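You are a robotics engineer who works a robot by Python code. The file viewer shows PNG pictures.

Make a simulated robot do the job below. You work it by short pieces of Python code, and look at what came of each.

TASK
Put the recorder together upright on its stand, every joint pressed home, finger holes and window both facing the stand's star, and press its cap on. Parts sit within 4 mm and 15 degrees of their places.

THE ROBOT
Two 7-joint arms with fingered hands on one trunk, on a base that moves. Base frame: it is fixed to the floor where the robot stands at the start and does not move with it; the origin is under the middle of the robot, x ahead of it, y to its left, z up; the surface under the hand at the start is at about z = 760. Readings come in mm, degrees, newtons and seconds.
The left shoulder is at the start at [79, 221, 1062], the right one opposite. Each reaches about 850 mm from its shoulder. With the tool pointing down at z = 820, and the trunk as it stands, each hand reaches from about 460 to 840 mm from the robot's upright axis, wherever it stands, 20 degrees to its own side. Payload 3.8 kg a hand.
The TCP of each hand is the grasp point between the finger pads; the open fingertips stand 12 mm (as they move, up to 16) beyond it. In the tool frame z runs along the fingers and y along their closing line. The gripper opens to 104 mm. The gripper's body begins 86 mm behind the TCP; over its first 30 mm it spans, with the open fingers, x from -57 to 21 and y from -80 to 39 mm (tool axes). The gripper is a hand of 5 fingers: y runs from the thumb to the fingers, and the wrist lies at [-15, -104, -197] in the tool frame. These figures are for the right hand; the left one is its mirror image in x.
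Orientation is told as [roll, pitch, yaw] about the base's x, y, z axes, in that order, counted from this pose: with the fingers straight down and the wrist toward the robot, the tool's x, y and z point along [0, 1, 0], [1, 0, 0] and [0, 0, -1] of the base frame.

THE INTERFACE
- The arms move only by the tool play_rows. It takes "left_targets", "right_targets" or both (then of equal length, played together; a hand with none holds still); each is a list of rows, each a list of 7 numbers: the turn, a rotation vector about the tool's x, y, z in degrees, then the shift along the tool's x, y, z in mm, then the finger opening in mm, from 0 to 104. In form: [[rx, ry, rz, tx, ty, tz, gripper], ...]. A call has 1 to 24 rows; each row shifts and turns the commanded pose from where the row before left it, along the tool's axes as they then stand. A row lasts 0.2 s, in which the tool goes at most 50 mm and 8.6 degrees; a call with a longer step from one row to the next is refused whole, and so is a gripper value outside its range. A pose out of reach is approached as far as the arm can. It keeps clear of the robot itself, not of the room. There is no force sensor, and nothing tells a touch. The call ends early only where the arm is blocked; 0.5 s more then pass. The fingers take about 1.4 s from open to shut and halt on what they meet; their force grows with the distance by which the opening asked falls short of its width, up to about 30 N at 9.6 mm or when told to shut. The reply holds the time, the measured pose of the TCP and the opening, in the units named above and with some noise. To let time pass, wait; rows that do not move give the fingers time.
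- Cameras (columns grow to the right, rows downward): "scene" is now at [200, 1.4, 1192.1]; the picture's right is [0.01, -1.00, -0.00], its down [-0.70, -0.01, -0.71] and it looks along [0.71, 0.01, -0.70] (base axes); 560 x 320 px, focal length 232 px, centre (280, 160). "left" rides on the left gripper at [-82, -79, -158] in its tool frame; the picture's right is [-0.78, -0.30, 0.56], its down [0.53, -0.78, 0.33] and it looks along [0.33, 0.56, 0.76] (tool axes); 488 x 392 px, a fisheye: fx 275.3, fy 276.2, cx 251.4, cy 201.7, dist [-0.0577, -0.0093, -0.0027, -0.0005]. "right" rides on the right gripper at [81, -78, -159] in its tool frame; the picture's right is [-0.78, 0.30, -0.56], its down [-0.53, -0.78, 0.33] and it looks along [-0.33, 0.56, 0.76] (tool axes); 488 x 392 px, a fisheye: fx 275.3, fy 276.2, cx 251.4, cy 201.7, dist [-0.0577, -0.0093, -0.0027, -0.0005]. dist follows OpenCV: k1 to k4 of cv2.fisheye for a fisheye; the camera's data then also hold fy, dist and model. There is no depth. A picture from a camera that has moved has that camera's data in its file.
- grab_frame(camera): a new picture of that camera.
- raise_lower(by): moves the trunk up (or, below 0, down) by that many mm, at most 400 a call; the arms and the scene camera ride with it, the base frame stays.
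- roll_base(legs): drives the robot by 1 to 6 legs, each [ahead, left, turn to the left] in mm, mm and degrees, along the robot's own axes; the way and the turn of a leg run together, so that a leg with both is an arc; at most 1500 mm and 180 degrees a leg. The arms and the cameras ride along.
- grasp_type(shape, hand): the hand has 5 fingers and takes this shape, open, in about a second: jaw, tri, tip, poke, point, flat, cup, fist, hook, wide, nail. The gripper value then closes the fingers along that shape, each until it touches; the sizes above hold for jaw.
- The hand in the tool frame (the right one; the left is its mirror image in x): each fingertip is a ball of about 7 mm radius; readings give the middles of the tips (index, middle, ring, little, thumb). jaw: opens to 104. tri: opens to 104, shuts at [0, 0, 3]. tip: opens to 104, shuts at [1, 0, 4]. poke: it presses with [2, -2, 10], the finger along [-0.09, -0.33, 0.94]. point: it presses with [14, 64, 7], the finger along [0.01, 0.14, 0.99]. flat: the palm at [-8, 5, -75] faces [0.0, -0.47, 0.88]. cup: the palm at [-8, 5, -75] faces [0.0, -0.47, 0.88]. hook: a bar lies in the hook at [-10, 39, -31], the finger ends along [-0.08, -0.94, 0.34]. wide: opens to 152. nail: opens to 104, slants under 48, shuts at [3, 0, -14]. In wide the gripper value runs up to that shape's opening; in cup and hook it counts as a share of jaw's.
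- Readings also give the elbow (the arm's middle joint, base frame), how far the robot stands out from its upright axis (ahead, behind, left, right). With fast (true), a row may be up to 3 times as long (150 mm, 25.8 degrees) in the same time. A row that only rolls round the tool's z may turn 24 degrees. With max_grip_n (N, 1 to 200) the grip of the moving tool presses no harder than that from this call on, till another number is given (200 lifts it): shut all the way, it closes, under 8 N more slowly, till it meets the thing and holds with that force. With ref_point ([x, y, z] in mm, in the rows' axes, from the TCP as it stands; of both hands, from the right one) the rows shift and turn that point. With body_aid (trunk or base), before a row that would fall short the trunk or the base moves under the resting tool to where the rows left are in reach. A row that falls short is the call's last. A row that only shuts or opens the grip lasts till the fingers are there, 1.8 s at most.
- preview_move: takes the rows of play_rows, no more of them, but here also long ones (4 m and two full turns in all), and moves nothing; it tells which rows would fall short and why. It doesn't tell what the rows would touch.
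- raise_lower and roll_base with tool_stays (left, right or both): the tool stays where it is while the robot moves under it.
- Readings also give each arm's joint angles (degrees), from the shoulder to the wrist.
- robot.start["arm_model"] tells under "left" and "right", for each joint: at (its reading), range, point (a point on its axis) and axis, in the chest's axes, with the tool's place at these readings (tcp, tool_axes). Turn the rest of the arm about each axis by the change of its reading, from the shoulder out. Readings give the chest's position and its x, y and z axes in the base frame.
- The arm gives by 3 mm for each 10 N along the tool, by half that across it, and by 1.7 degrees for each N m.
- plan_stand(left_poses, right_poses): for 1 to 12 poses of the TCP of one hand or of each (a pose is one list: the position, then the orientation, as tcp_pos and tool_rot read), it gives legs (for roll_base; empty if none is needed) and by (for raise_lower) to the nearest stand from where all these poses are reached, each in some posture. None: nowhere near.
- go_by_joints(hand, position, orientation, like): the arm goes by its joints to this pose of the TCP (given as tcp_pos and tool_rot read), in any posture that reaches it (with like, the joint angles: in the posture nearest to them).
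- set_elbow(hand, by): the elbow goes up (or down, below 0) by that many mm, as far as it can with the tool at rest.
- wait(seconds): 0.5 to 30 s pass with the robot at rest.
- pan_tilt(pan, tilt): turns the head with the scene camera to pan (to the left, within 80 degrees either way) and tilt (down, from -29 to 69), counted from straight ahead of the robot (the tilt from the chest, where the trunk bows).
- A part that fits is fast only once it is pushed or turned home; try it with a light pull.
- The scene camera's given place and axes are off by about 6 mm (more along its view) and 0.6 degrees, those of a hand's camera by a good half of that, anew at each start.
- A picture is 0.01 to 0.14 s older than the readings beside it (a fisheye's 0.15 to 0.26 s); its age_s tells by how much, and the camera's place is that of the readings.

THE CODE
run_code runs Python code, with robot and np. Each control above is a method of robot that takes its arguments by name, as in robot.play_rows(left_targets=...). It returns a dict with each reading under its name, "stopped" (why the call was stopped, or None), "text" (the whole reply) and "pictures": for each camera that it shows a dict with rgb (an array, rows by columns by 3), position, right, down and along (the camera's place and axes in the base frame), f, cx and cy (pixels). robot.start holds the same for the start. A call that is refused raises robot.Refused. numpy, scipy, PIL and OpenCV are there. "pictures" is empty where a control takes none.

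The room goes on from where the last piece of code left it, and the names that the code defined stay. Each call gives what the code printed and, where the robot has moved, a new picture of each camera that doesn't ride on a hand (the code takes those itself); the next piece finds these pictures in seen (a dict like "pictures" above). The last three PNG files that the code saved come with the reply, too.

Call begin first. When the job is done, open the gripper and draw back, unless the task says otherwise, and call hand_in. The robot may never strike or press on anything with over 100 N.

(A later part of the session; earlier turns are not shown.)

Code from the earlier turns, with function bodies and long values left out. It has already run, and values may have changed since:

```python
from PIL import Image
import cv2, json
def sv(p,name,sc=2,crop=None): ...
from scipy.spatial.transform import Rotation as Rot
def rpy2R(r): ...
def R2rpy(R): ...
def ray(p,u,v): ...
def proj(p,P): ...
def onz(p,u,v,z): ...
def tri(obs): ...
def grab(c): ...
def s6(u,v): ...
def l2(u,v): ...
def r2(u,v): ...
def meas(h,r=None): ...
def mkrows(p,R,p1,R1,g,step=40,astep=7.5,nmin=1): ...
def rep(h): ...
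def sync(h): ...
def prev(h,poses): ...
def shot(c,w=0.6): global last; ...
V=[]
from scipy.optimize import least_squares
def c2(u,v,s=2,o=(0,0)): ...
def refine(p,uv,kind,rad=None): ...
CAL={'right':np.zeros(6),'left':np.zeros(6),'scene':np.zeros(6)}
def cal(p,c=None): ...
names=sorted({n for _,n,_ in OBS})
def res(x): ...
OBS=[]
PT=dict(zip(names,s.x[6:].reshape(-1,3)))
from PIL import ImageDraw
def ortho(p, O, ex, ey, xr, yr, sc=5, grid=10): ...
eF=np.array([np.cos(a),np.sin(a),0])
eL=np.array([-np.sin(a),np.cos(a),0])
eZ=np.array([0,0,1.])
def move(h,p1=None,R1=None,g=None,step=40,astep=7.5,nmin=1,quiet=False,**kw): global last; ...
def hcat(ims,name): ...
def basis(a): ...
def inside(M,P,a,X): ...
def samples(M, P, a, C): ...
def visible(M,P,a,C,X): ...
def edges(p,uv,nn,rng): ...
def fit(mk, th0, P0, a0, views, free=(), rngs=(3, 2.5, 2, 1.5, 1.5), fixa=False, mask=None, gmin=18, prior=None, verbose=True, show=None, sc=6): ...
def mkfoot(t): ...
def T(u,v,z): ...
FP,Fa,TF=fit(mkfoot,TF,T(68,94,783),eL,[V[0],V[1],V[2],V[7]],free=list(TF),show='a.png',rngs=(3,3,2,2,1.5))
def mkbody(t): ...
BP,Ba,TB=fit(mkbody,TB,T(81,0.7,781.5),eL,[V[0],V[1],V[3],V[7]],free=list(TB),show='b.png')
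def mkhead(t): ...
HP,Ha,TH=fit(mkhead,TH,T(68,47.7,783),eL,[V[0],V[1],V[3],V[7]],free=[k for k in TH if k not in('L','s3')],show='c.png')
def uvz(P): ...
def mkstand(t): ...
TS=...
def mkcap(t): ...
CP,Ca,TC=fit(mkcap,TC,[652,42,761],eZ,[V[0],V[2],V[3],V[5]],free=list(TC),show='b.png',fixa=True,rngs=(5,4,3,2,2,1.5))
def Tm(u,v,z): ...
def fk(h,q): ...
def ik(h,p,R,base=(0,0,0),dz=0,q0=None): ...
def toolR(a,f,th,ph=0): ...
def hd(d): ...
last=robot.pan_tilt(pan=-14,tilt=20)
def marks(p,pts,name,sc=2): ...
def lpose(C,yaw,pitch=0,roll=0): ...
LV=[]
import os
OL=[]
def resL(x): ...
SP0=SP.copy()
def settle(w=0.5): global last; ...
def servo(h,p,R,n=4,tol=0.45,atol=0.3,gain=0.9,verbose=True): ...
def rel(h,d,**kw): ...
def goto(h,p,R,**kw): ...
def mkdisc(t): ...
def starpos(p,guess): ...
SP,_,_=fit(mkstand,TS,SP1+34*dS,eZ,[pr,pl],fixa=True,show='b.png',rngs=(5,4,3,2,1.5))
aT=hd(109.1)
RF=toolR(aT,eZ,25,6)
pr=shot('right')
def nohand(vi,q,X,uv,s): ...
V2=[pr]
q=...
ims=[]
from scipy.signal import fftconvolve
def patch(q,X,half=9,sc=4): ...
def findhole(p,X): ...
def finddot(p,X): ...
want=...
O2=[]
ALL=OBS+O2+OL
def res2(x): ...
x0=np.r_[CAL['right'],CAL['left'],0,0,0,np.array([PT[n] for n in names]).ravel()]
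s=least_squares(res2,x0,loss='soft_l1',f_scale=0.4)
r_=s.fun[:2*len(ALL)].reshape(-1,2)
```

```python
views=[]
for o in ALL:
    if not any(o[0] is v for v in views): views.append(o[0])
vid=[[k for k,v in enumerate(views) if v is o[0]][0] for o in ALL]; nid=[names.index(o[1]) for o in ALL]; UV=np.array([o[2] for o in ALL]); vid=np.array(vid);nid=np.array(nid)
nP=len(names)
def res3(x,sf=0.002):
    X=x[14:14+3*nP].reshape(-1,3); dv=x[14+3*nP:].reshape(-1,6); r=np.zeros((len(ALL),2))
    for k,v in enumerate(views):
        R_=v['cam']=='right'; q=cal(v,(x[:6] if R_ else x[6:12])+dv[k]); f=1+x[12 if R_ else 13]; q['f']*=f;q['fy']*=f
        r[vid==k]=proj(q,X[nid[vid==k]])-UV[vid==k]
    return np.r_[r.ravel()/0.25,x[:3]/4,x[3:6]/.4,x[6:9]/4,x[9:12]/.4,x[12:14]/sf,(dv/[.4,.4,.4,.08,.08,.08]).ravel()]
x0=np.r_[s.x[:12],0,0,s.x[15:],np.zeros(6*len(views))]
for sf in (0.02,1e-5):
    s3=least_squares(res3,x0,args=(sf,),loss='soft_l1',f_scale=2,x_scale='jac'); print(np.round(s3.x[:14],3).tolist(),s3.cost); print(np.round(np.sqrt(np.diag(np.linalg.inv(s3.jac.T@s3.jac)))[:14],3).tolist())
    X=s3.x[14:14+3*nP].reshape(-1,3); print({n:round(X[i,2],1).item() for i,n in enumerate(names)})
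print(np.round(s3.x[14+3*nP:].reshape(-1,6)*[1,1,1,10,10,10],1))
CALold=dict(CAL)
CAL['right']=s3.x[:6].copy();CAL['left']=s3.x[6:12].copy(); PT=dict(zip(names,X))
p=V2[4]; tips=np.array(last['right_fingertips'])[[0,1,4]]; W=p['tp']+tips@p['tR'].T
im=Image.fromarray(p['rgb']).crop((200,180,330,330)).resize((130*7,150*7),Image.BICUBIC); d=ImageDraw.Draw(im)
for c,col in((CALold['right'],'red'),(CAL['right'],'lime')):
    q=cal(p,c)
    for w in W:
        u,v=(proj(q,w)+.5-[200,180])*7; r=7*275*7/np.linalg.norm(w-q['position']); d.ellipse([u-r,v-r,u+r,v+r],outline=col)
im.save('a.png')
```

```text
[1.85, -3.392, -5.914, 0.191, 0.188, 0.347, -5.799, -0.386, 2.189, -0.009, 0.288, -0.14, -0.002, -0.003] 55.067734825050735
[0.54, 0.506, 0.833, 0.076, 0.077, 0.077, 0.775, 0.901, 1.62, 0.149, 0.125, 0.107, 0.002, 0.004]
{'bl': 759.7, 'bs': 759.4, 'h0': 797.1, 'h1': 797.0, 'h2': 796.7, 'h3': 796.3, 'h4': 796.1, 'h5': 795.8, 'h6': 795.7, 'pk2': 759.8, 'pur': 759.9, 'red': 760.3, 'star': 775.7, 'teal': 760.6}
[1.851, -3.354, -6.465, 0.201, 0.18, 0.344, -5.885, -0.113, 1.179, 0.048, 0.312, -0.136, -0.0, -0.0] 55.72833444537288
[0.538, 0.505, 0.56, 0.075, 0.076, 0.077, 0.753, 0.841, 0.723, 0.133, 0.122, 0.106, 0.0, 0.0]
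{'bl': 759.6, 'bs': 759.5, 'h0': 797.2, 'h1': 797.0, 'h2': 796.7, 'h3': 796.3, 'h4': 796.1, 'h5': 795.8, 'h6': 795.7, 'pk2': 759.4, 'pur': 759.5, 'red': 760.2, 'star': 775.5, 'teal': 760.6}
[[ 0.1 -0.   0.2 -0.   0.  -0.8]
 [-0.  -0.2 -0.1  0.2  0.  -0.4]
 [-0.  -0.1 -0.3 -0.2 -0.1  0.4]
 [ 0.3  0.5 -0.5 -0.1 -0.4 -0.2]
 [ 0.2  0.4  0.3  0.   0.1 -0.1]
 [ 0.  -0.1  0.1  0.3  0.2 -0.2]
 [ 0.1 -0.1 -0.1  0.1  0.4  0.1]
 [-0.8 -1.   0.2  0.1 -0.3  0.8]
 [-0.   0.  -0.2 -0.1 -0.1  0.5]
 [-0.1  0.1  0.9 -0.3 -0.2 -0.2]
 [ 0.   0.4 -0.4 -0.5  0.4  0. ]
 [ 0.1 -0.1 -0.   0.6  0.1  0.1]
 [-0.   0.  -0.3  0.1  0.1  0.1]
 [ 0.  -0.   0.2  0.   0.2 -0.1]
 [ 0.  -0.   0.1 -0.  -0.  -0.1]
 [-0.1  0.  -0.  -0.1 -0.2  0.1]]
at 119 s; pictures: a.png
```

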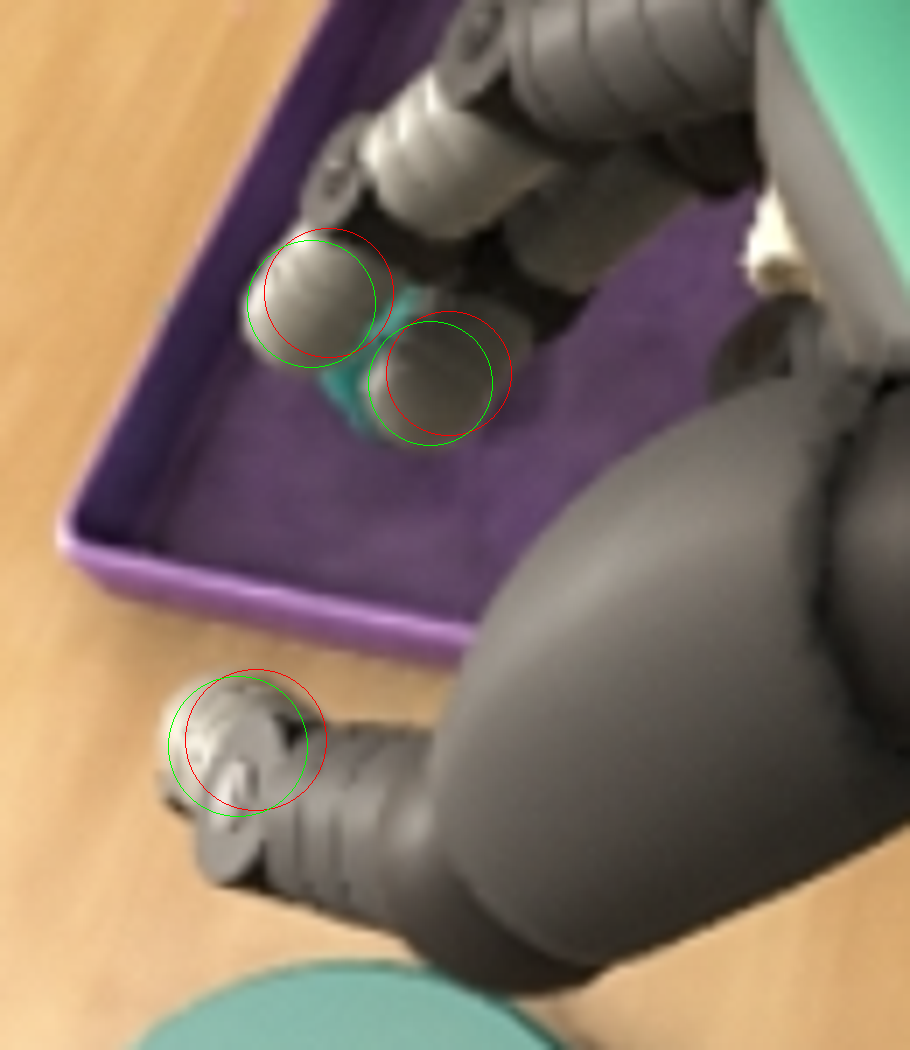

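```python
dz=np.array([1,0,3.3])
FP,Fa,TF=fit(mkfoot,TF,FP+dz,Fa,[V[0],V[1],V[2],V[7],V2[0],V2[1],V2[3]],free=list(TF))
BP,Ba,TB=fit(mkbody,TB,BP+dz,Ba,[V[0],V[1],V[3],V[7],V2[0],V2[1],V2[2]],free=list(TB))
HP,Ha,TH=fit(mkhead,TH,HP+dz,Ha,[V[0],V[1],V[3],V[7],V2[0],V2[2]],free=[k for k in TH if k not in('L','s3')])
CP,Ca,TC=fit(mkcap,TC,CP+dz,eZ,[V[0],V[2],V[3],V[5],V2[0],V2[3]],free=list(TC),fixa=True)
S0n,_,TS=fit(mkstand,TS,SP0+dz,eZ,[V[3],V[4],V[5],V[6],LV[0],LV[1]],free=list(TS),fixa=True)
print(uvz(FP),uvz(FP+62.5*Fa),uvz(BP),uvz(BP+172*Ba),uvz(HP),uvz(HP+121*Ha))
pl=shot('left',0)
SP,_,_=fit(mkstand,TS,np.r_[SP[:2],775.5],eZ,[V2[4],pl],fixa=True,show='b.png')
fit(mkstand,TS,np.r_[SP[:2],S0n[2]],eZ,[pl],prior=[30,30,.02,.01,.01]);fit(mkstand,TS,np.r_[SP[:2],S0n[2]],eZ,[V2[4]],prior=[30,30,.02,.01,.01])
hcat([ortho(V[i],T(0,0,783),-eL,eF,(-30,75),(20,125),5) for i in (0,1,7)],'c.png')
```

```text
P [ 725.6 -115.2  785.4] a [-0.3209, 0.9471, 0.0078] n [99, 93, 102, 90, 94, 98, 94] med 0.35 sd [0.17, 0.17, 0.24, 0.24, 0.34] {'rb': 15.2, 'sb': 6.8, 'r1': 10.6, 'r2': 10.0, 'r3': 10.5, 'r4': 12.1, 'st': 57.2, 'rt': 12.7, 'L': 62.5}
P [ 642.2 -158.2  786.1] a [-0.3306, 0.9438, 0.0019] n [138, 130, 135, 124, 128, 137, 132] med 0.3 sd [0.08, 0.1, 0.18, 0.05, 0.13] {'rl': 8.7, 's1': 13.7, 'r1': 10.1, 's2': 153.2, 'r2': 11.7, 'ru': 9.6, 'L': 171.1}
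P [ 681.8 -129.9  785.8] a [-0.3269, 0.9451, 0.0024] n [97, 83, 87, 88, 88, 90] med 0.33 sd [0.15, 0.13, 0.29, 0.14, 0.29] {'rb': 15.1, 'sb': 6.5, 'r1': 12.7, 's2': 82.9, 'r2': 14.5, 'r3': 12.5}
P [657.3  46.2 763.8] a [0.0, -0.0, 1.0] n [63, 58, 64, 64, 59, 63] med 0.37 sd [0.11, 0.08, 0.4, 0.01, 0.01] {'r0': 15.0, 's1': 28.5, 'r1': 14.5, 'h': 31.0, 'r2': 13.2}
P [556.3 161.5 775.4] a [0.0, 0.0, 1.0] n [70, 70, 70, 65, 70, 70] med 0.32 sd [0.07, 0.08, 0.34, 0.01, 0.01] {'R': 53.7, 'r': 5.6, 'h': 41.9}
[ 68.   93.7 785.4] [  5.5  94.3 785.9] [ 80.9   0.7 786.1] [-91.1   0.7 786.5] [ 67.3  47.5 785.8] [-53.6  47.9 786.1]
P [545.9 188.4 777. ] a [0.0, -0.0, 1.0] n [68, 70] med 0.2 sd [0.13, 0.13, 0.23, 0.01, 0.01] {}
P [546.6 186.9 775.4] a [0.0, -0.0, 1.0] n [70] med 0.09 sd [0.14, 0.2, 0.02, 0.01, 0.01] {}
P [546.8 188.8 775.4] a [-0.0, 0.0, 1.0] n [68] med 0.22 sd [0.16, 0.14, 0.02, 0.01, 0.01] {}
at 119 s; pictures: b.png, c.png
```

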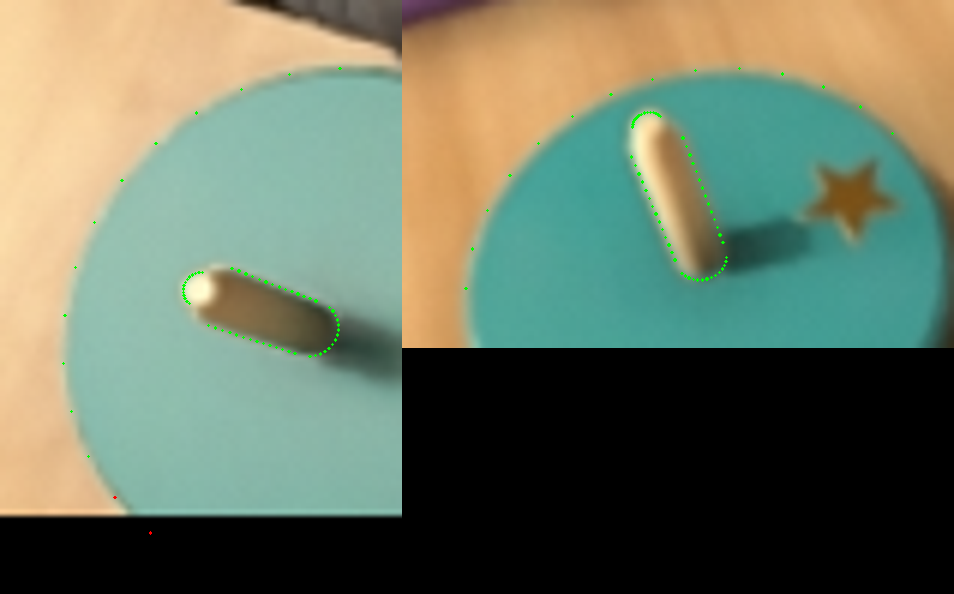

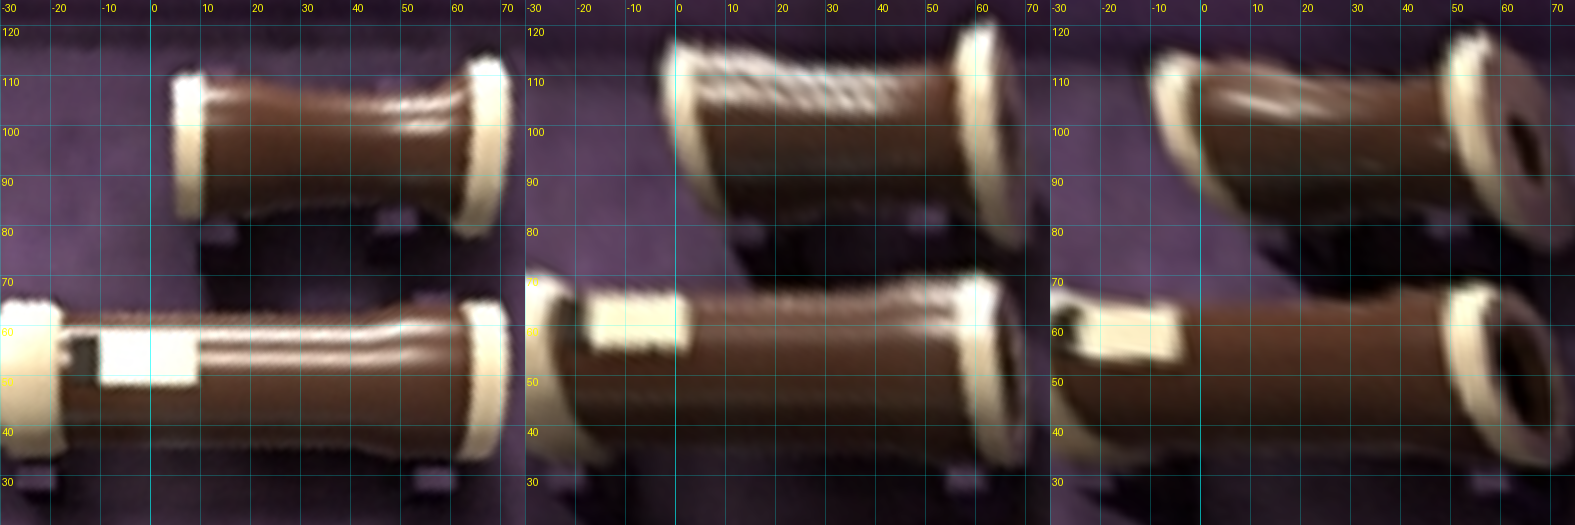

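```python
GF=T(32.5,94,786.5); pF=GF-3.5*RF[:,2]
move('right',[640,-10,910],toolR(aT,eZ,40,3),g=33,step=30)
move('right',pF+[0,0,70],RF,step=30)
goto('right',pF+[0,0,25],RF,step=15)
pr=shot('right'); sv(pr,'a.png',5,(150,170,330,350))
for mk,t,P,a in[(mkhead,TH,HP,Ha),(mkbody,TB,BP,Ba),(mkfoot,TF,FP,Fa)]:
    P_,a_,_=fit(mk,t,P,a,[pr],prior=[30,30,.02,10,.02],verbose=False); print(uvz(P_)-uvz(P))
print(last['right_fingertips'])
```

```text
right pos [641.  -11.6 910. ] rpy [-40.2   2.9  19. ] err [ 1.  -1.6  0. ] aerr [-0.2 -0.2 -0.1] w 33.9 q [ 81.8  51.  -59.4  98.4  28.9 -91.2  15.1] stop None
right pos [713.2 -82.6 859.5] rpy [-25.   6.  19.] err [-0.9 -2.4 -0.2] aerr [ 0.   0.  -0.1] w 33.9 q [ 81.1  49.1 -54.1  70.5  43.5 -73.1   1.4] stop None
right pos [715.3 -80.6 813.4] rpy [-25.1   6.2  18.9] err [ 1.2 -0.4 -1.3] aerr [-0.2  0.2 -0.2] w 33.9 q [ 76.8  48.2 -54.7  69.1  41.5 -68.3   3.3] stop None
servo 3 at [713.9 -79.9 815.1] resid [ 0.2 -0.3 -0.4] [-0.   0.1 -0.4] cmd-meas [ 0.6  0.9 -1.1]
[-0.7  0.5  0. ]
[-0.9  0.5 -0. ]
[-0.4  0.8  0. ]
[[8.8, 22.9, 4.1], [-9.3, 23.0, 2.7], [-24.4, -6.3, -54.9], [-35.6, -7.7, -61.1], [0.5, -23.7, 3.3]]
at 131 s; pictures: scene, a.png
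```

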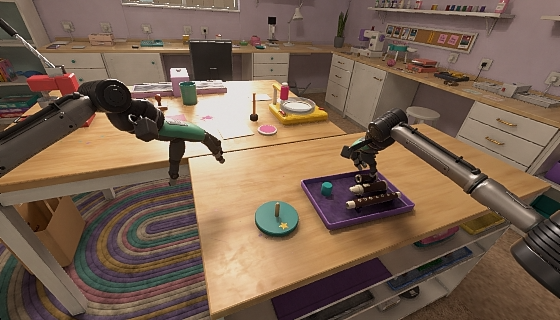

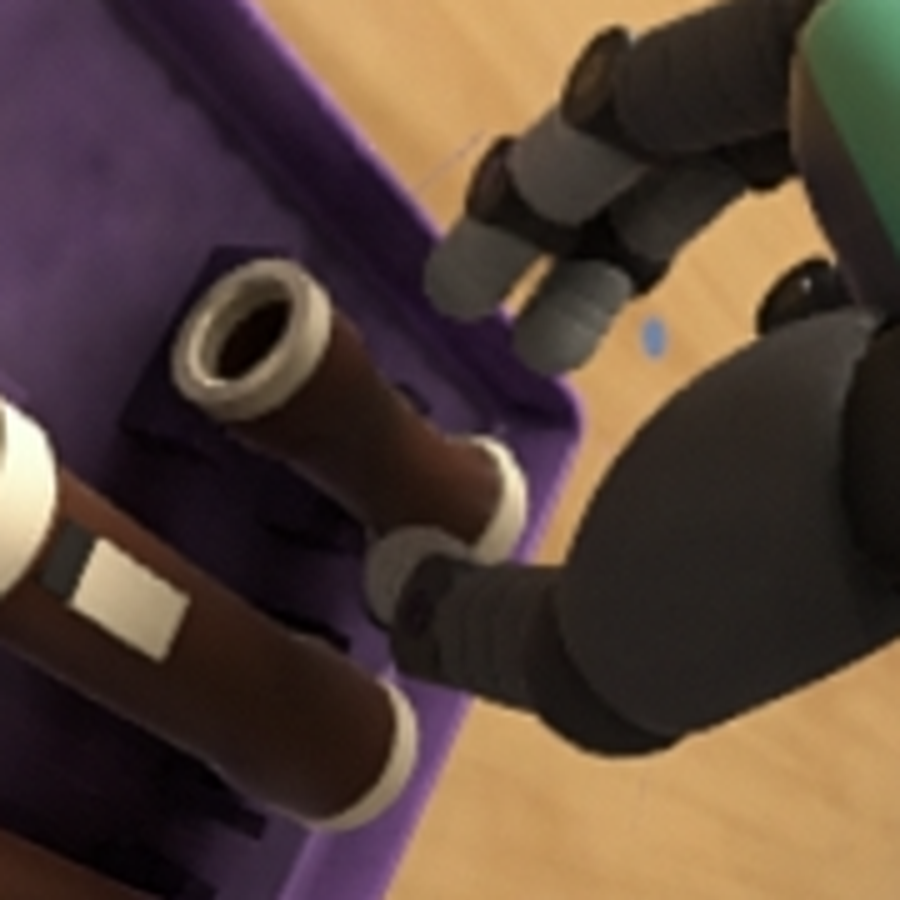

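```python
pF=pF+0.6*eF+0.4*eL
rel('right',[0,0,-12]+0.6*eF+0.4*eL,step=5); settle(); rep('right'); print(last['right_fingertips'])
rel('right',[0,0,-12],step=4); settle(); rep('right'); print(last['right_fingertips'])
servo('right',pF,RF,n=2)
pr=shot('right'); sv(pr,'a.png',5,(150,170,330,350)); print(last['right_fingertips'])
for mk,t,P,a in[(mkhead,TH,HP,Ha),(mkbody,TB,BP,Ba),(mkfoot,TF,FP,Fa)]:
    P_,a_,_=fit(mk,t,P,a,[pr],prior=[30,30,.02,10,.02],verbose=False); print(uvz(P_)-uvz(P))
```

```text
right pos [713.4 -79.5 802.4] rpy [-25.1   6.   19.4] err [-1.5 -1.1  0.4] aerr [-0.1 -0.   0. ] w 33.9 q [ 75.8  48.  -54.8  68.7  41.3 -66.9   3.2] stop None
right pos [713.4 -79.4 802.3] rpy [-24.9   6.   19.4] err [-1.5 -1.   0.3] aerr [0.1 0.  0. ] w 33.9 q [ 75.8  48.  -54.8  68.7  41.3 -66.9   3.2] stop None
[[8.8, 22.9, 4.1], [-9.3, 23.0, 2.7], [-24.4, -6.3, -54.9], [-35.6, -7.7, -61.1], [0.5, -23.7, 3.3]]
right pos [716.  -78.  790.3] rpy [-24.9   6.   19.4] err [1.1 0.4 0.3] aerr [0.1 0.  0. ] w 33.9 q [ 76.   47.9 -57.   67.7  41.8 -65.    4.1] stop None
right pos [716.  -78.  790.3] rpy [-24.9   6.   19.4] err [1.1 0.4 0.3] aerr [0.1 0.  0. ] w 33.9 q [ 76.   47.9 -57.   67.7  41.8 -65.    4.1] stop None
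[[8.8, 22.9, 4.1], [-9.3, 23.0, 2.7], [-24.4, -6.3, -54.9], [-35.6, -7.7, -61.1], [0.5, -23.7, 3.3]]
servo 1 at [714.  -77.5 788. ] resid [ 0.5 -2.1  1.7] [ 0.2 -0.2  0.2] cmd-meas [-0.2 -0.2  0.3]
[[8.8, 22.9, 4.1], [-9.3, 23.0, 2.7], [-24.4, -6.3, -54.9], [-35.6, -7.7, -61.1], [0.5, -23.7, 3.3]]
[-0.3  0.4  0. ]
[ 0.1  0.1 -0. ]
[-0.1  0.2  0. ]
at 137 s; pictures: scene, a.png
```

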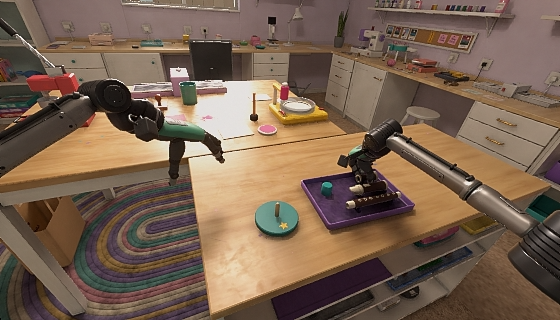

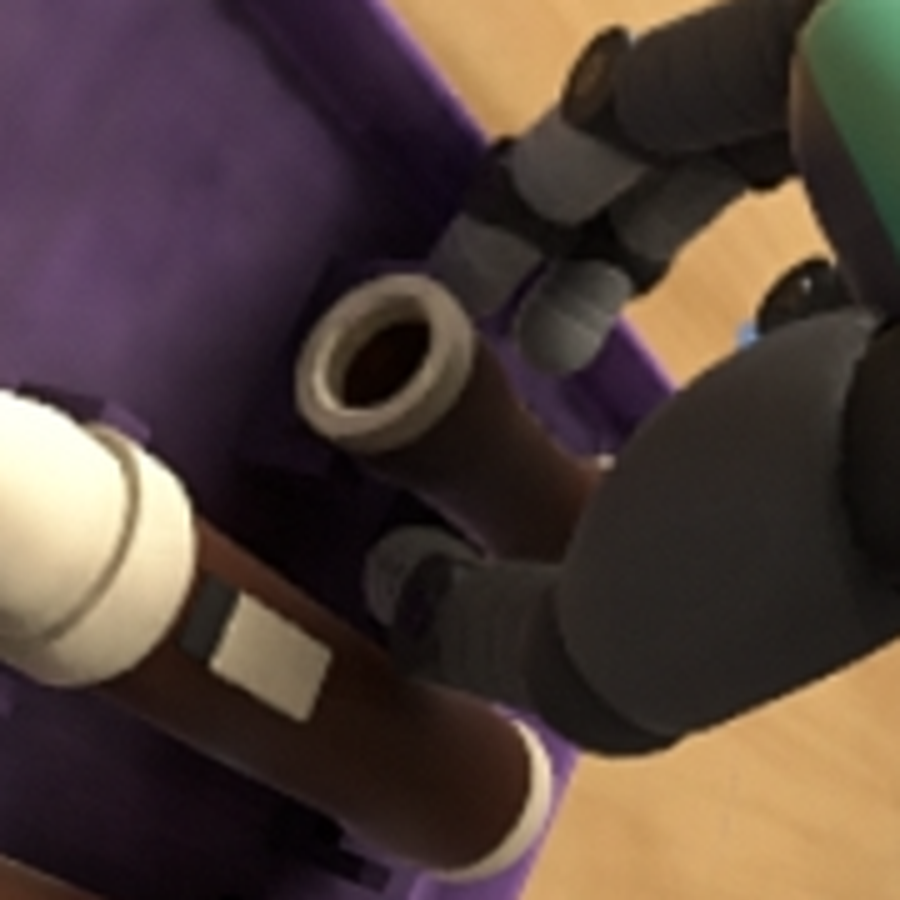

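```python
servo('right',pF,RF,n=4,gain=0.5,tol=0.8,atol=0.5)
move('right',g=0,max_grip_n=12); settle(0.6); rep('right'); print(last['right_fingertips'])
pr=shot('right'); sv(pr,'a.png',5,(150,170,330,350))
P_,a_,_=fit(mkfoot,TF,FP,Fa,[pr],prior=[1,1,1,2,2],show='b.png'); print(uvz(P_),uvz(P_+62.5*a_))
```

```text
servo 2 at [714.5 -80.3 789.9] resid [-0.   0.7 -0.2] [ 0.  -0.1  0.1] cmd-meas [-0.3  1.8 -1.5]
right pos [714.7 -80.5 790.1] rpy [-25.    6.   19.1] err [ 0.5 -2.   1.7] aerr [ 0.   0.2 -0.1] w 19.6 q [ 75.7  48.  -57.   68.1  41.3 -65.2   4.9] stop None
right pos [714.9 -79.9 790.1] rpy [-25.1   5.9  19. ] err [ 0.7 -1.4  1.7] aerr [-0.   0.1 -0.2] w 17.5 q [ 75.7  48.  -56.9  68.1  41.4 -65.2   4.9] stop None
[[8.3, 13.8, 3.5], [-9.4, 16.0, 4.7], [-24.5, -5.9, -64.1], [-37.2, -6.0, -69.3], [-0.4, -15.4, 2.7]]
P [ 725.5 -115.2  785.4] a [-0.3151, 0.9488, 0.0207] n [46] med 0.1 sd [0.61, 0.4, 0.76, 0.42, 0.54] {}
[ 67.9  93.6 785.4] [  5.4  94.6 786.7]
at 142 s; pictures: scene, a.png, b.png
```

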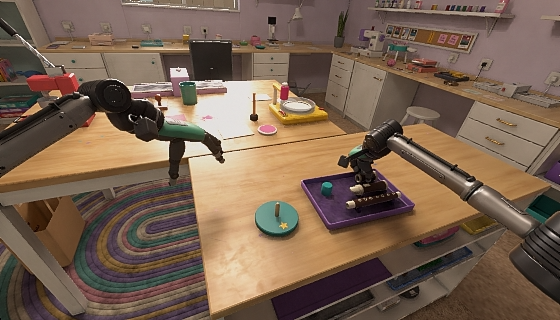

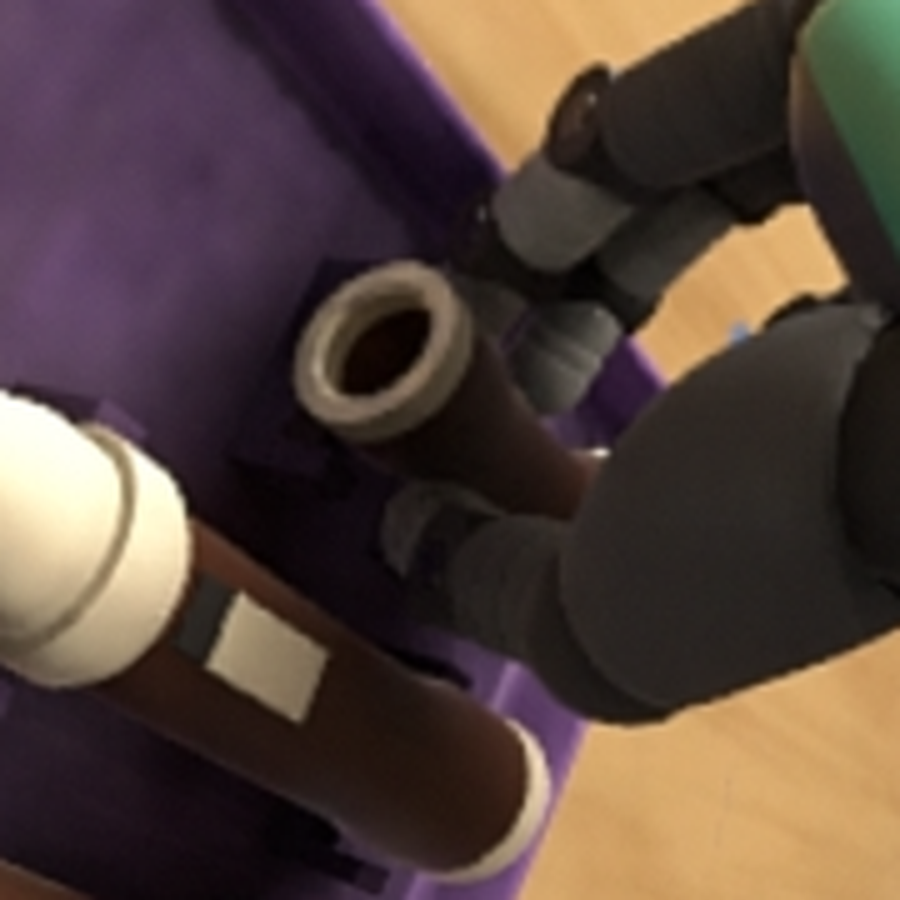

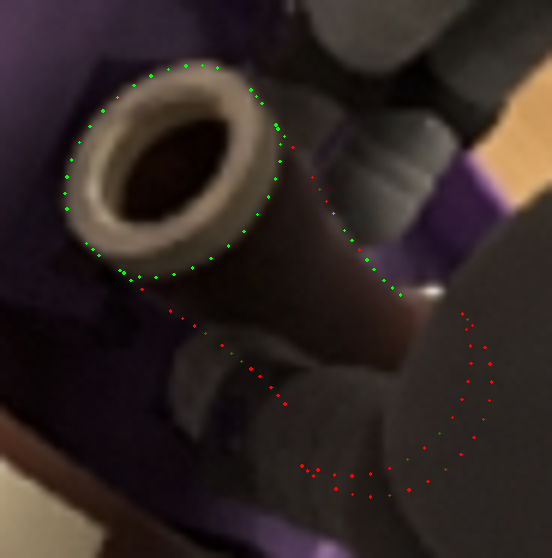

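```python
def inhand(P,a,p): return p['tR'].T@(P-p['tp']),p['tR'].T@a
def world(hP,ha,p): return p['tp']+p['tR']@hP,p['tR']@ha
hP,ha=inhand(P_,a_,pr); print(hP,ha*100)
rel('right',[0,0,12],step=3); rel('right',[0,0,60],step=12)
pr=shot('right'); sv(pr,'a.png',5,(150,170,330,350)); print(last['right_fingertips'],last['right_grip_width'])
P_,a_,_=fit(mkfoot,TF,*world(hP,ha,pr),[pr],prior=[1,1,1,2,2],show='b.png'); x=inhand(P_,a_,pr); print(x[0],x[1]*100)
```

```text
[-32.3  -1.   19.4] [ 89.5   0.9 -44.5]
right pos [715.1 -79.7 800.7] rpy [-25.2   5.5  19. ] err [ 0.9 -1.2  0.3] aerr [-0.  -0.3 -0.2] w 17.5 q [ 76.3  48.5 -56.4  69.1  41.5 -66.2   4.7] stop None
right pos [713.4 -79.7 861.4] rpy [-25.2   5.5  19. ] err [-0.8 -1.2  1. ] aerr [-0.  -0.3 -0.2] w 17.5 q [ 81.   49.3 -54.   71.5  43.2 -73.1   2. ] stop None
[[9.5, 12.8, 3.4], [-9.2, 13.4, 3.7], [-24.6, -3.6, -64.6], [-37.1, -5.4, -71.5], [0.2, -16.2, 3.0]] 17.5
P [ 722.5 -119.5  858.4] a [-0.2485, 0.9682, -0.03] n [55] med 0.32 sd [0.85, 0.65, 1.09, 0.43, 0.66] {}
[-34.1  -3.9  20.1] [ 91.1   8.3 -40.4]
at 145 s; pictures: scene, a.png, b.png
```

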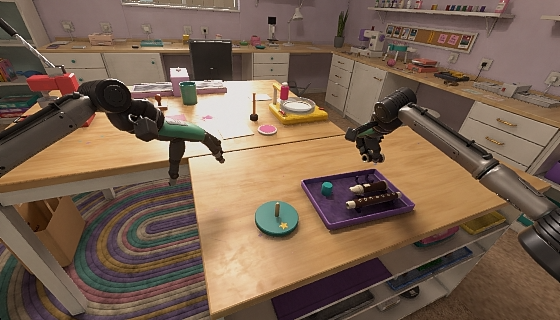

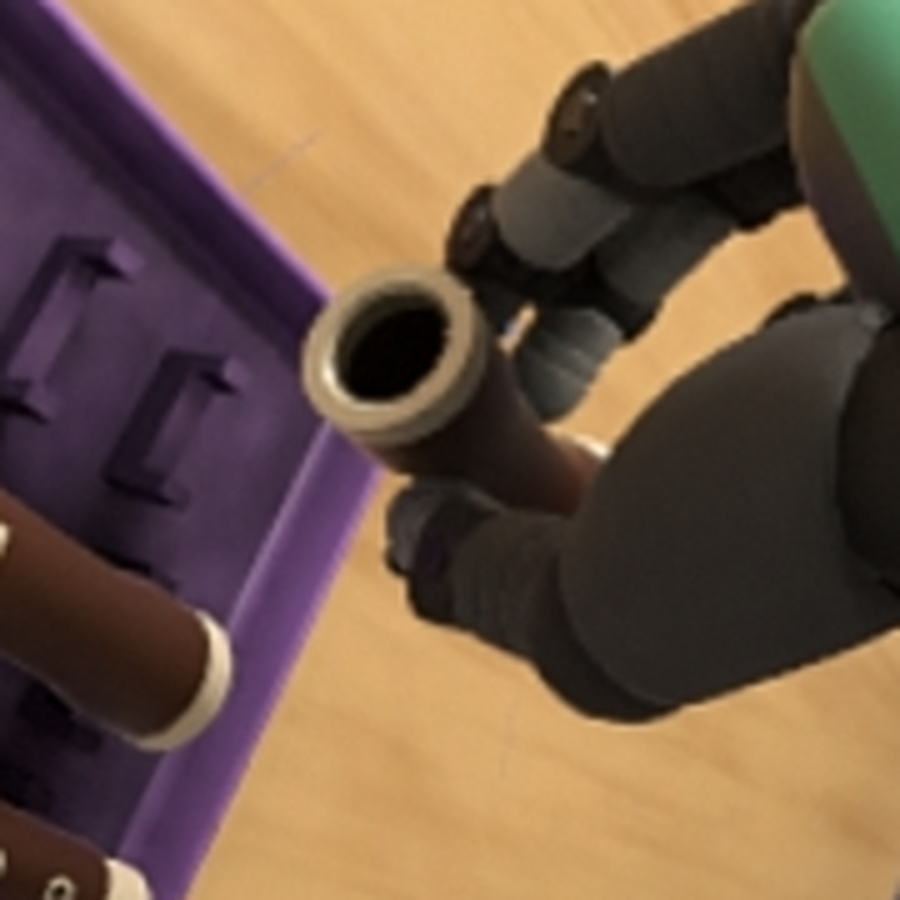

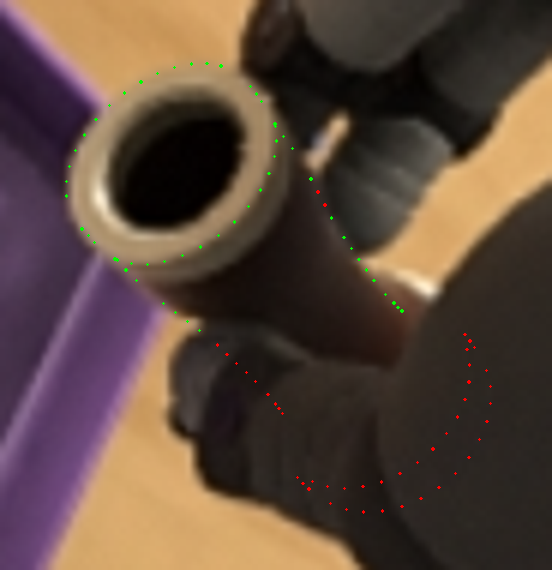

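```python
RP=toolR(eZ,hd(205),25)
hP,ha=x
def tcp_for(P,R): return np.array(P)-R@hP
move('right',[640,0,920],toolR(aT,eZ,45,0),step=30,astep=6)
move('right',tcp_for(SP*[1,1,0]+[0,-20,870],RP),RP,step=30,astep=6)
move('right',tcp_for(SP*[1,1,0]+[0,0,840],RP),RP,step=15)
pr=shot('right');pl=shot('left',0); sv(pr,'a.png',2); sv(pl,'b.png',2); print(last['right_fingertips'],last['right_grip_width'],last['right_elbow'])
```

```text
right pos [638.3  -1.  921.1] rpy [-45.    0.   18.8] err [-1.7 -1.   1.1] aerr [-0.  -0.  -0.3] w 14.4 q [ 82.9  50.  -62.4 100.7  23.2 -93.   17.1] stop None
right pos [544.5 162.4 911.2] rpy [ 65.2   0.1 -65.1] err [ 0.4 -0.8  1.8] aerr [ 0.2 -0.1 -0.1] w 12.7 q [  48.4   32.9  -50.1  124.9  -21.8 -103.1  143. ] stop None
right pos [542.8 180.8 878.9] rpy [ 65.1   0.  -65. ] err [-1.3 -2.4 -0.5] aerr [ 0.  -0.1  0. ] w 13.5 q [  46.1   29.4  -52.5  120.5  -26.4 -100.8  145.1] stop None
[[9.2, 12.8, 3.6], [-8.5, 14.0, 3.9], [-24.6, -3.6, -64.6], [-37.1, -5.4, -71.5], [0.4, -15.7, 3.3]] 13.5 [254.0, -107.2, 846.4]
at 153 s; pictures: scene, a.png, b.png
```

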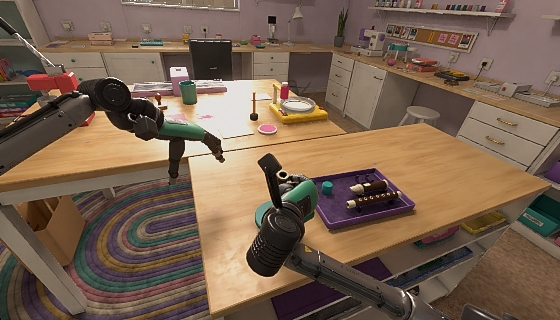

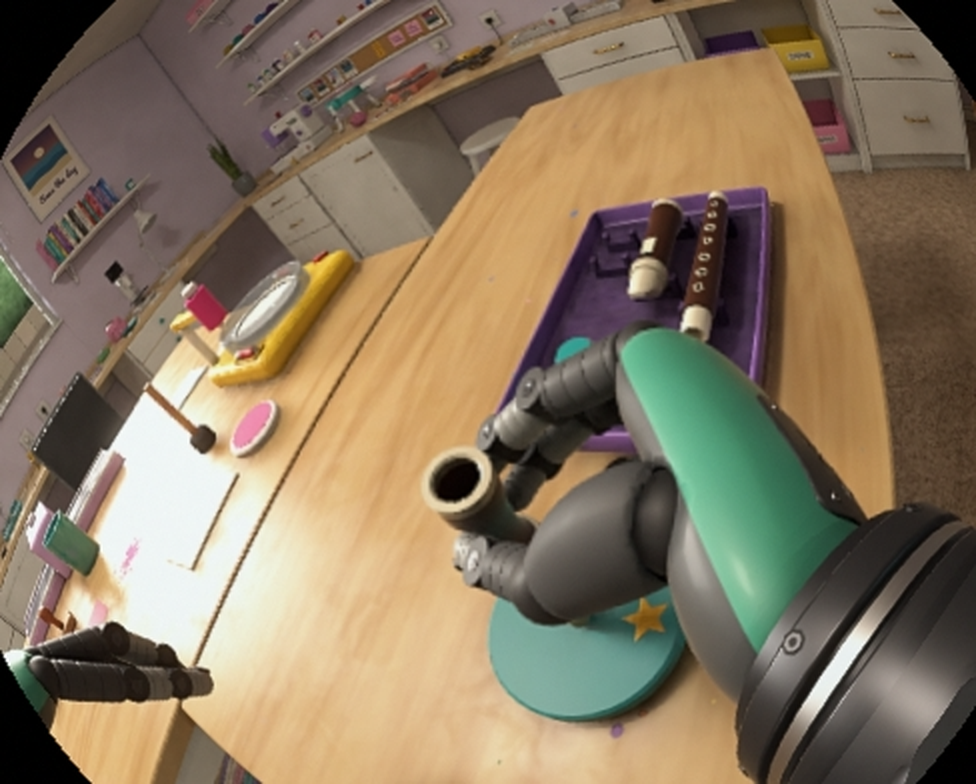

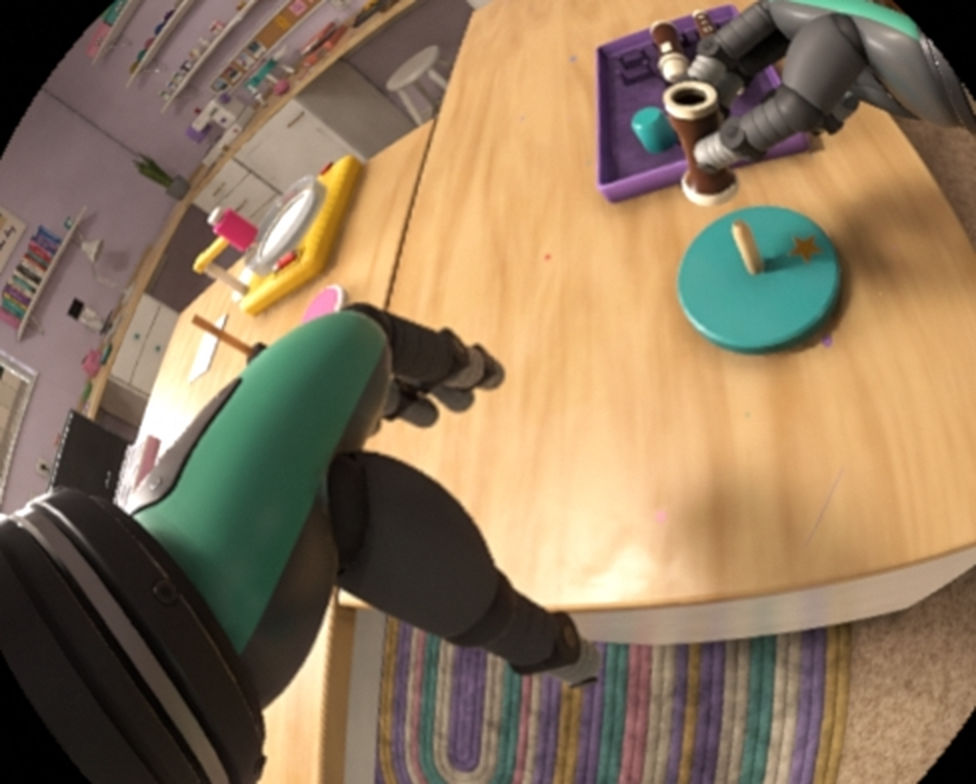

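```python
P_,a_,_=fit(mkfoot,TF,*world(hP,ha,pr),[pr,pl],show='b.png',rngs=(6,5,4,3,2,1.5)); x=inhand(P_,a_,pr); print(x[0],x[1]*100)
for C,yaw,pitch in [([520,410,900],-65,-45),([500,400,890],-55,-45),([470,380,890],-45,-45),([560,420,910],-75,-45),([480,390,880],-50,-55)]:
    p,R=lpose(C,yaw,pitch); q,e,el,wr=ik('left',p,R); 
    fake=dict(pl); dR=R@pl['tR'].T; fake['position']=np.array(C,float)
    for k in('right','down','along'): fake[k]=dR@pl[k]
    print(p,q,round(e,1),el,wr,proj(fake,SP),proj(fake,SP+[0,0,110]),np.linalg.norm((p-SP)[:2]).round())
```

```text
P [538.4 189.8 841.7] a [0.1541, -0.1562, 0.9756] n [64, 75] med 0.67 sd [0.41, 0.27, 0.26, 0.36, 0.5] {}
[-34.2 -10.2  15.5] [ 91.6  20.7 -34.4]
[665.1 292.8 844.1] [ 86.   -2.1 -45.7  11.  128.4 -63.6 -98.4] 17.1 [245.9 441.7 993.2] [563.  483.6 914.8] [442.9 192.7] [382.5  79.8] 159.0
[663.3 309.8 834.1] [ 76.6  -0.6 -21.5  24.2 102.2 -59.5 -90.6] 0.0 [230.6 456.5 953.8] [553.3 493.1 899.6] [455.6 178.7] [391.4  59.1] 169.0
[646.5 319.5 834.1] [ 61.1  10.2 -30.3  57.5  98.5 -42.6 -70.3] 0.0 [177.8 495.6 885. ] [506.4 480.9 899.6] [459.8 183.2] [393.9  57.8] 165.0
[682.6 279.3 854.1] [ 87.5  -3.6 -43.9  11.  124.5 -64.8 -98.6] 47.2 [ 248.7  435.3 1001.7] [568.7 470.1 932.5] [445.2 196.9] [389.6  89.1] 164.0
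[655.1 308.9 854.1] [ 63.7   2.9 -20.   44.9 107.6 -52.1 -88.5] 0.0 [196.1 467.  895.9] [524.4 488.1 881.6] [472.2 212.5] [407.6  88.4] 163.0
at 153 s; pictures: b.png
```

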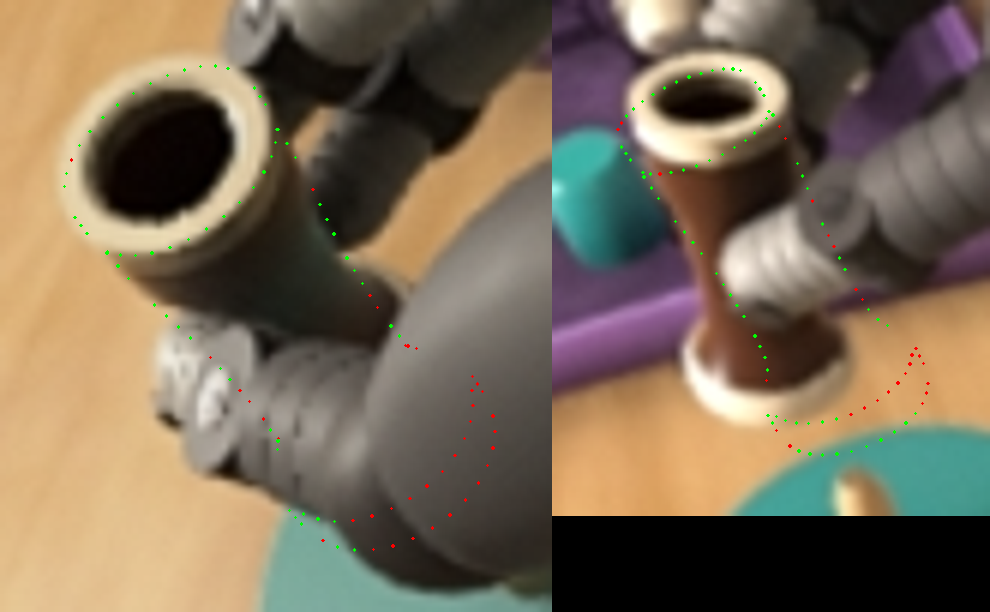

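```python
top,e=tri([(cal(pr),*c2(457,481)),(cal(pl),*c2(691,98))]); print(top,e)
def on_sphere(q,uv,Cc,r):
    d=ray(q,*uv); m=q['position']-Cc; b=m@d; D=np.sqrt(max(b*b-m@m+r*r,0)); return [q['position']+d*(-b+s_*D) for s_ in(-1,1)]
bs=on_sphere(cal(pl),c2(709,189),top,62.5); print(bs)
b=min(bs,key=lambda v:v[2]); pr0,pl0=pr,pl
P_,a_,_=fit(mkfoot,TF,b,top-b,[pr,pl],show='c.png',rngs=(3,2,1.5,1.5)); x=inhand(P_,a_,pr); print(x[0],x[1]*100)
last=robot.grasp_type(shape='fist',hand='left')
p,R=lpose([480,388,895],-50,-45); print(ik('left',p,R)[:2])
move('left',p+[-10,20,50],R,step=20,astep=5); move('left',p,R,step=15)
pl=shot('left'); pr=shot('right',0); sv(pl,'b.png',2)
```

```text
[542.6 181.6 904.3] [0.5, 0.4]
[array([524.1, 241.2, 901. ]), array([556. , 184.5, 843.3])]
P [554.6 183.9 844.6] a [-0.1869, -0.0421, 0.9815] n [64, 95] med 0.22 sd [0.24, 0.23, 0.18, 0.26, 0.26] {}
[-26.4   2.   25.3] [ 81.1  -4.1 -58.3]
(array([ 65.7,   7. , -28.7,  48.8, 101.5, -49.5, -76.5]), np.float64(0.002141429688376938))
left pos [640.3 333.1 892.8] rpy [  0.5 -44.9 -50.1] err [-0.2  0.8  3.7] aerr [ 0.3 -0.2  0.3] w 0.0 q [ 69.2  16.4 -37.8  58.9 107.6 -46.4 -66.9] stop None
left pos [651.3 314.2 840. ] rpy [  0.3 -44.9 -50.1] err [0.8 1.9 0.9] aerr [ 0.2 -0.1  0.1] w 0.0 q [ 68.   10.5 -37.4  49.1 110.7 -45.9 -77.5] stop None
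at 160 s; pictures: scene, c.png, b.png
```

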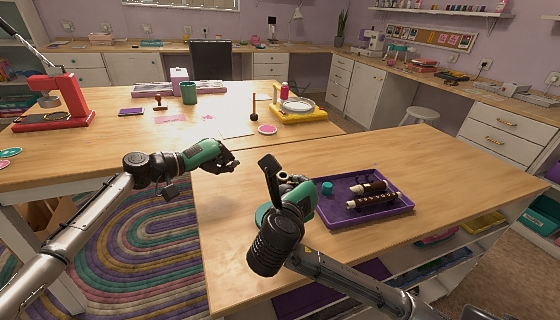

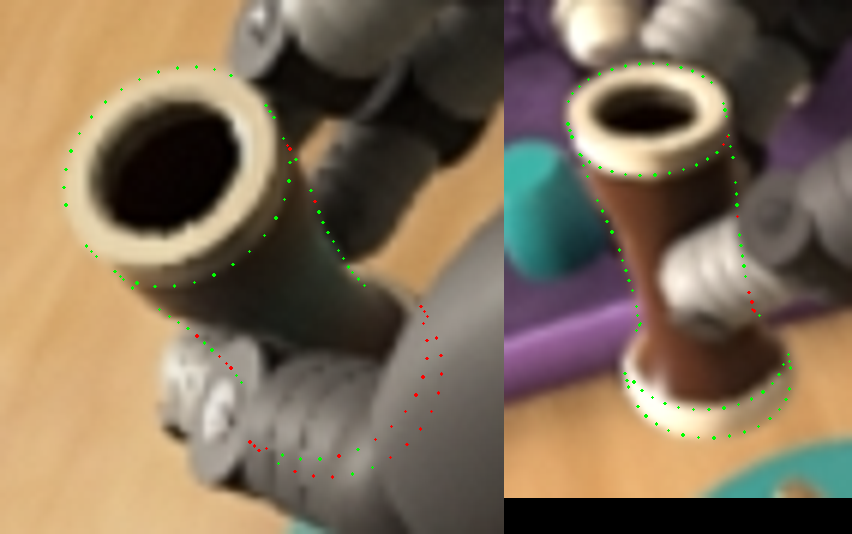

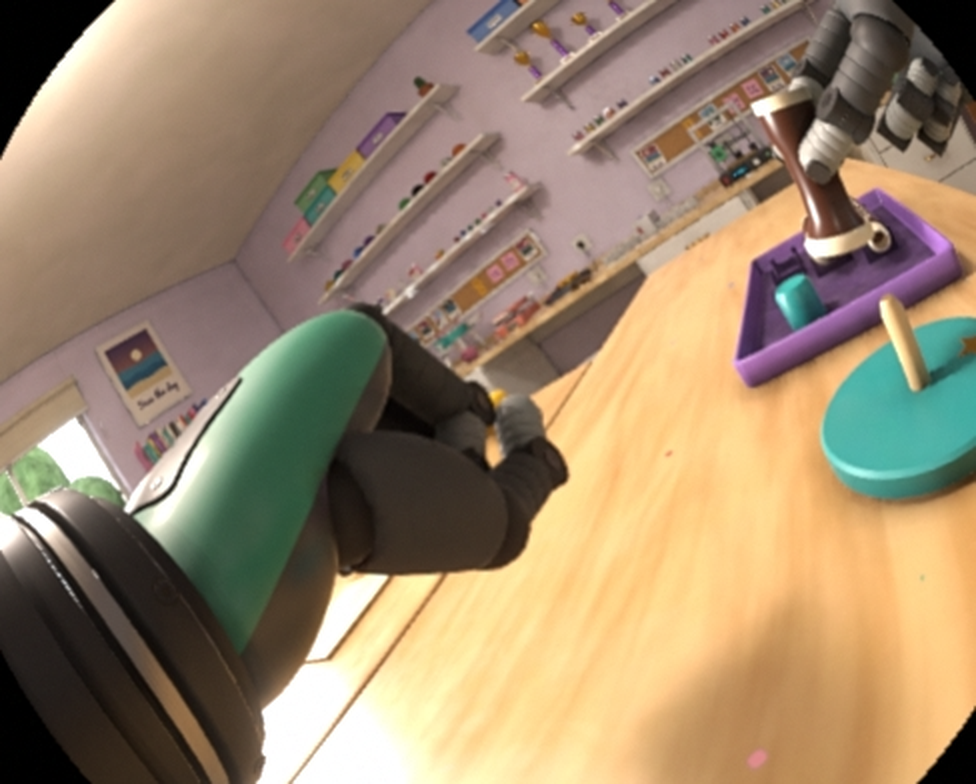

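```python
hP,ha=x
def track(mk,t,show='c.png',w=0.5,rngs=(4,3,2,1.5,1.5),mask=None):
    global hP,ha,pr,pl
    pr=shot('right',w);pl=shot('left',0)
    P,a,_=fit(mk,t,*world(hP,ha,pr),[pr,pl],show=show,rngs=rngs,mask=mask); hP,ha=inhand(P,a,pr)
    print('t',last['time_s'],'inhand',hP,'ang',np.degrees([np.arctan2(-ha[2],ha[0]),np.arcsin(ha[1])]),'tilt',np.degrees(a[:2]),last['right_grip_width']); return P,a
P_,a_=track(mkfoot,TF); P_,a_=track(mkfoot,TF,w=3); print(last['right_fingertips'])
fit(mkstand,TS,np.r_[SP[:2],775.4],eZ,[pl],prior=[30,30,.02,.01,.01],show='a.png')
```

```text
P [555.4 183.9 844.9] a [-0.1961, -0.0497, 0.9793] n [63, 92] med 0.22 sd [0.25, 0.26, 0.09, 0.3, 0.29] {}
t 160.4 inhand [-25.8   2.2  25.9] ang [36.4 -2.2] tilt [-11.2  -2.8] 14.0
P [555.5 183.8 844.9] a [-0.1981, -0.0472, 0.979] n [64, 94] med 0.22 sd [0.26, 0.25, 0.09, 0.29, 0.29] {}
t 163.4 inhand [-25.8   2.4  26. ] ang [36.4 -2.3] tilt [-11.4  -2.7] 14.0
[[9.2, 12.8, 3.6], [-8.5, 14.0, 3.9], [-24.6, -3.6, -64.6], [-37.1, -5.4, -71.5], [0.4, -15.7, 3.3]]
P [547.2 185.9 775.4] a [0.0, -0.0, 1.0] n [64] med 0.12 sd [0.12, 0.24, 0.02, 0.01, 0.01] {}
at 163 s; pictures: scene, c.png, a.png
```

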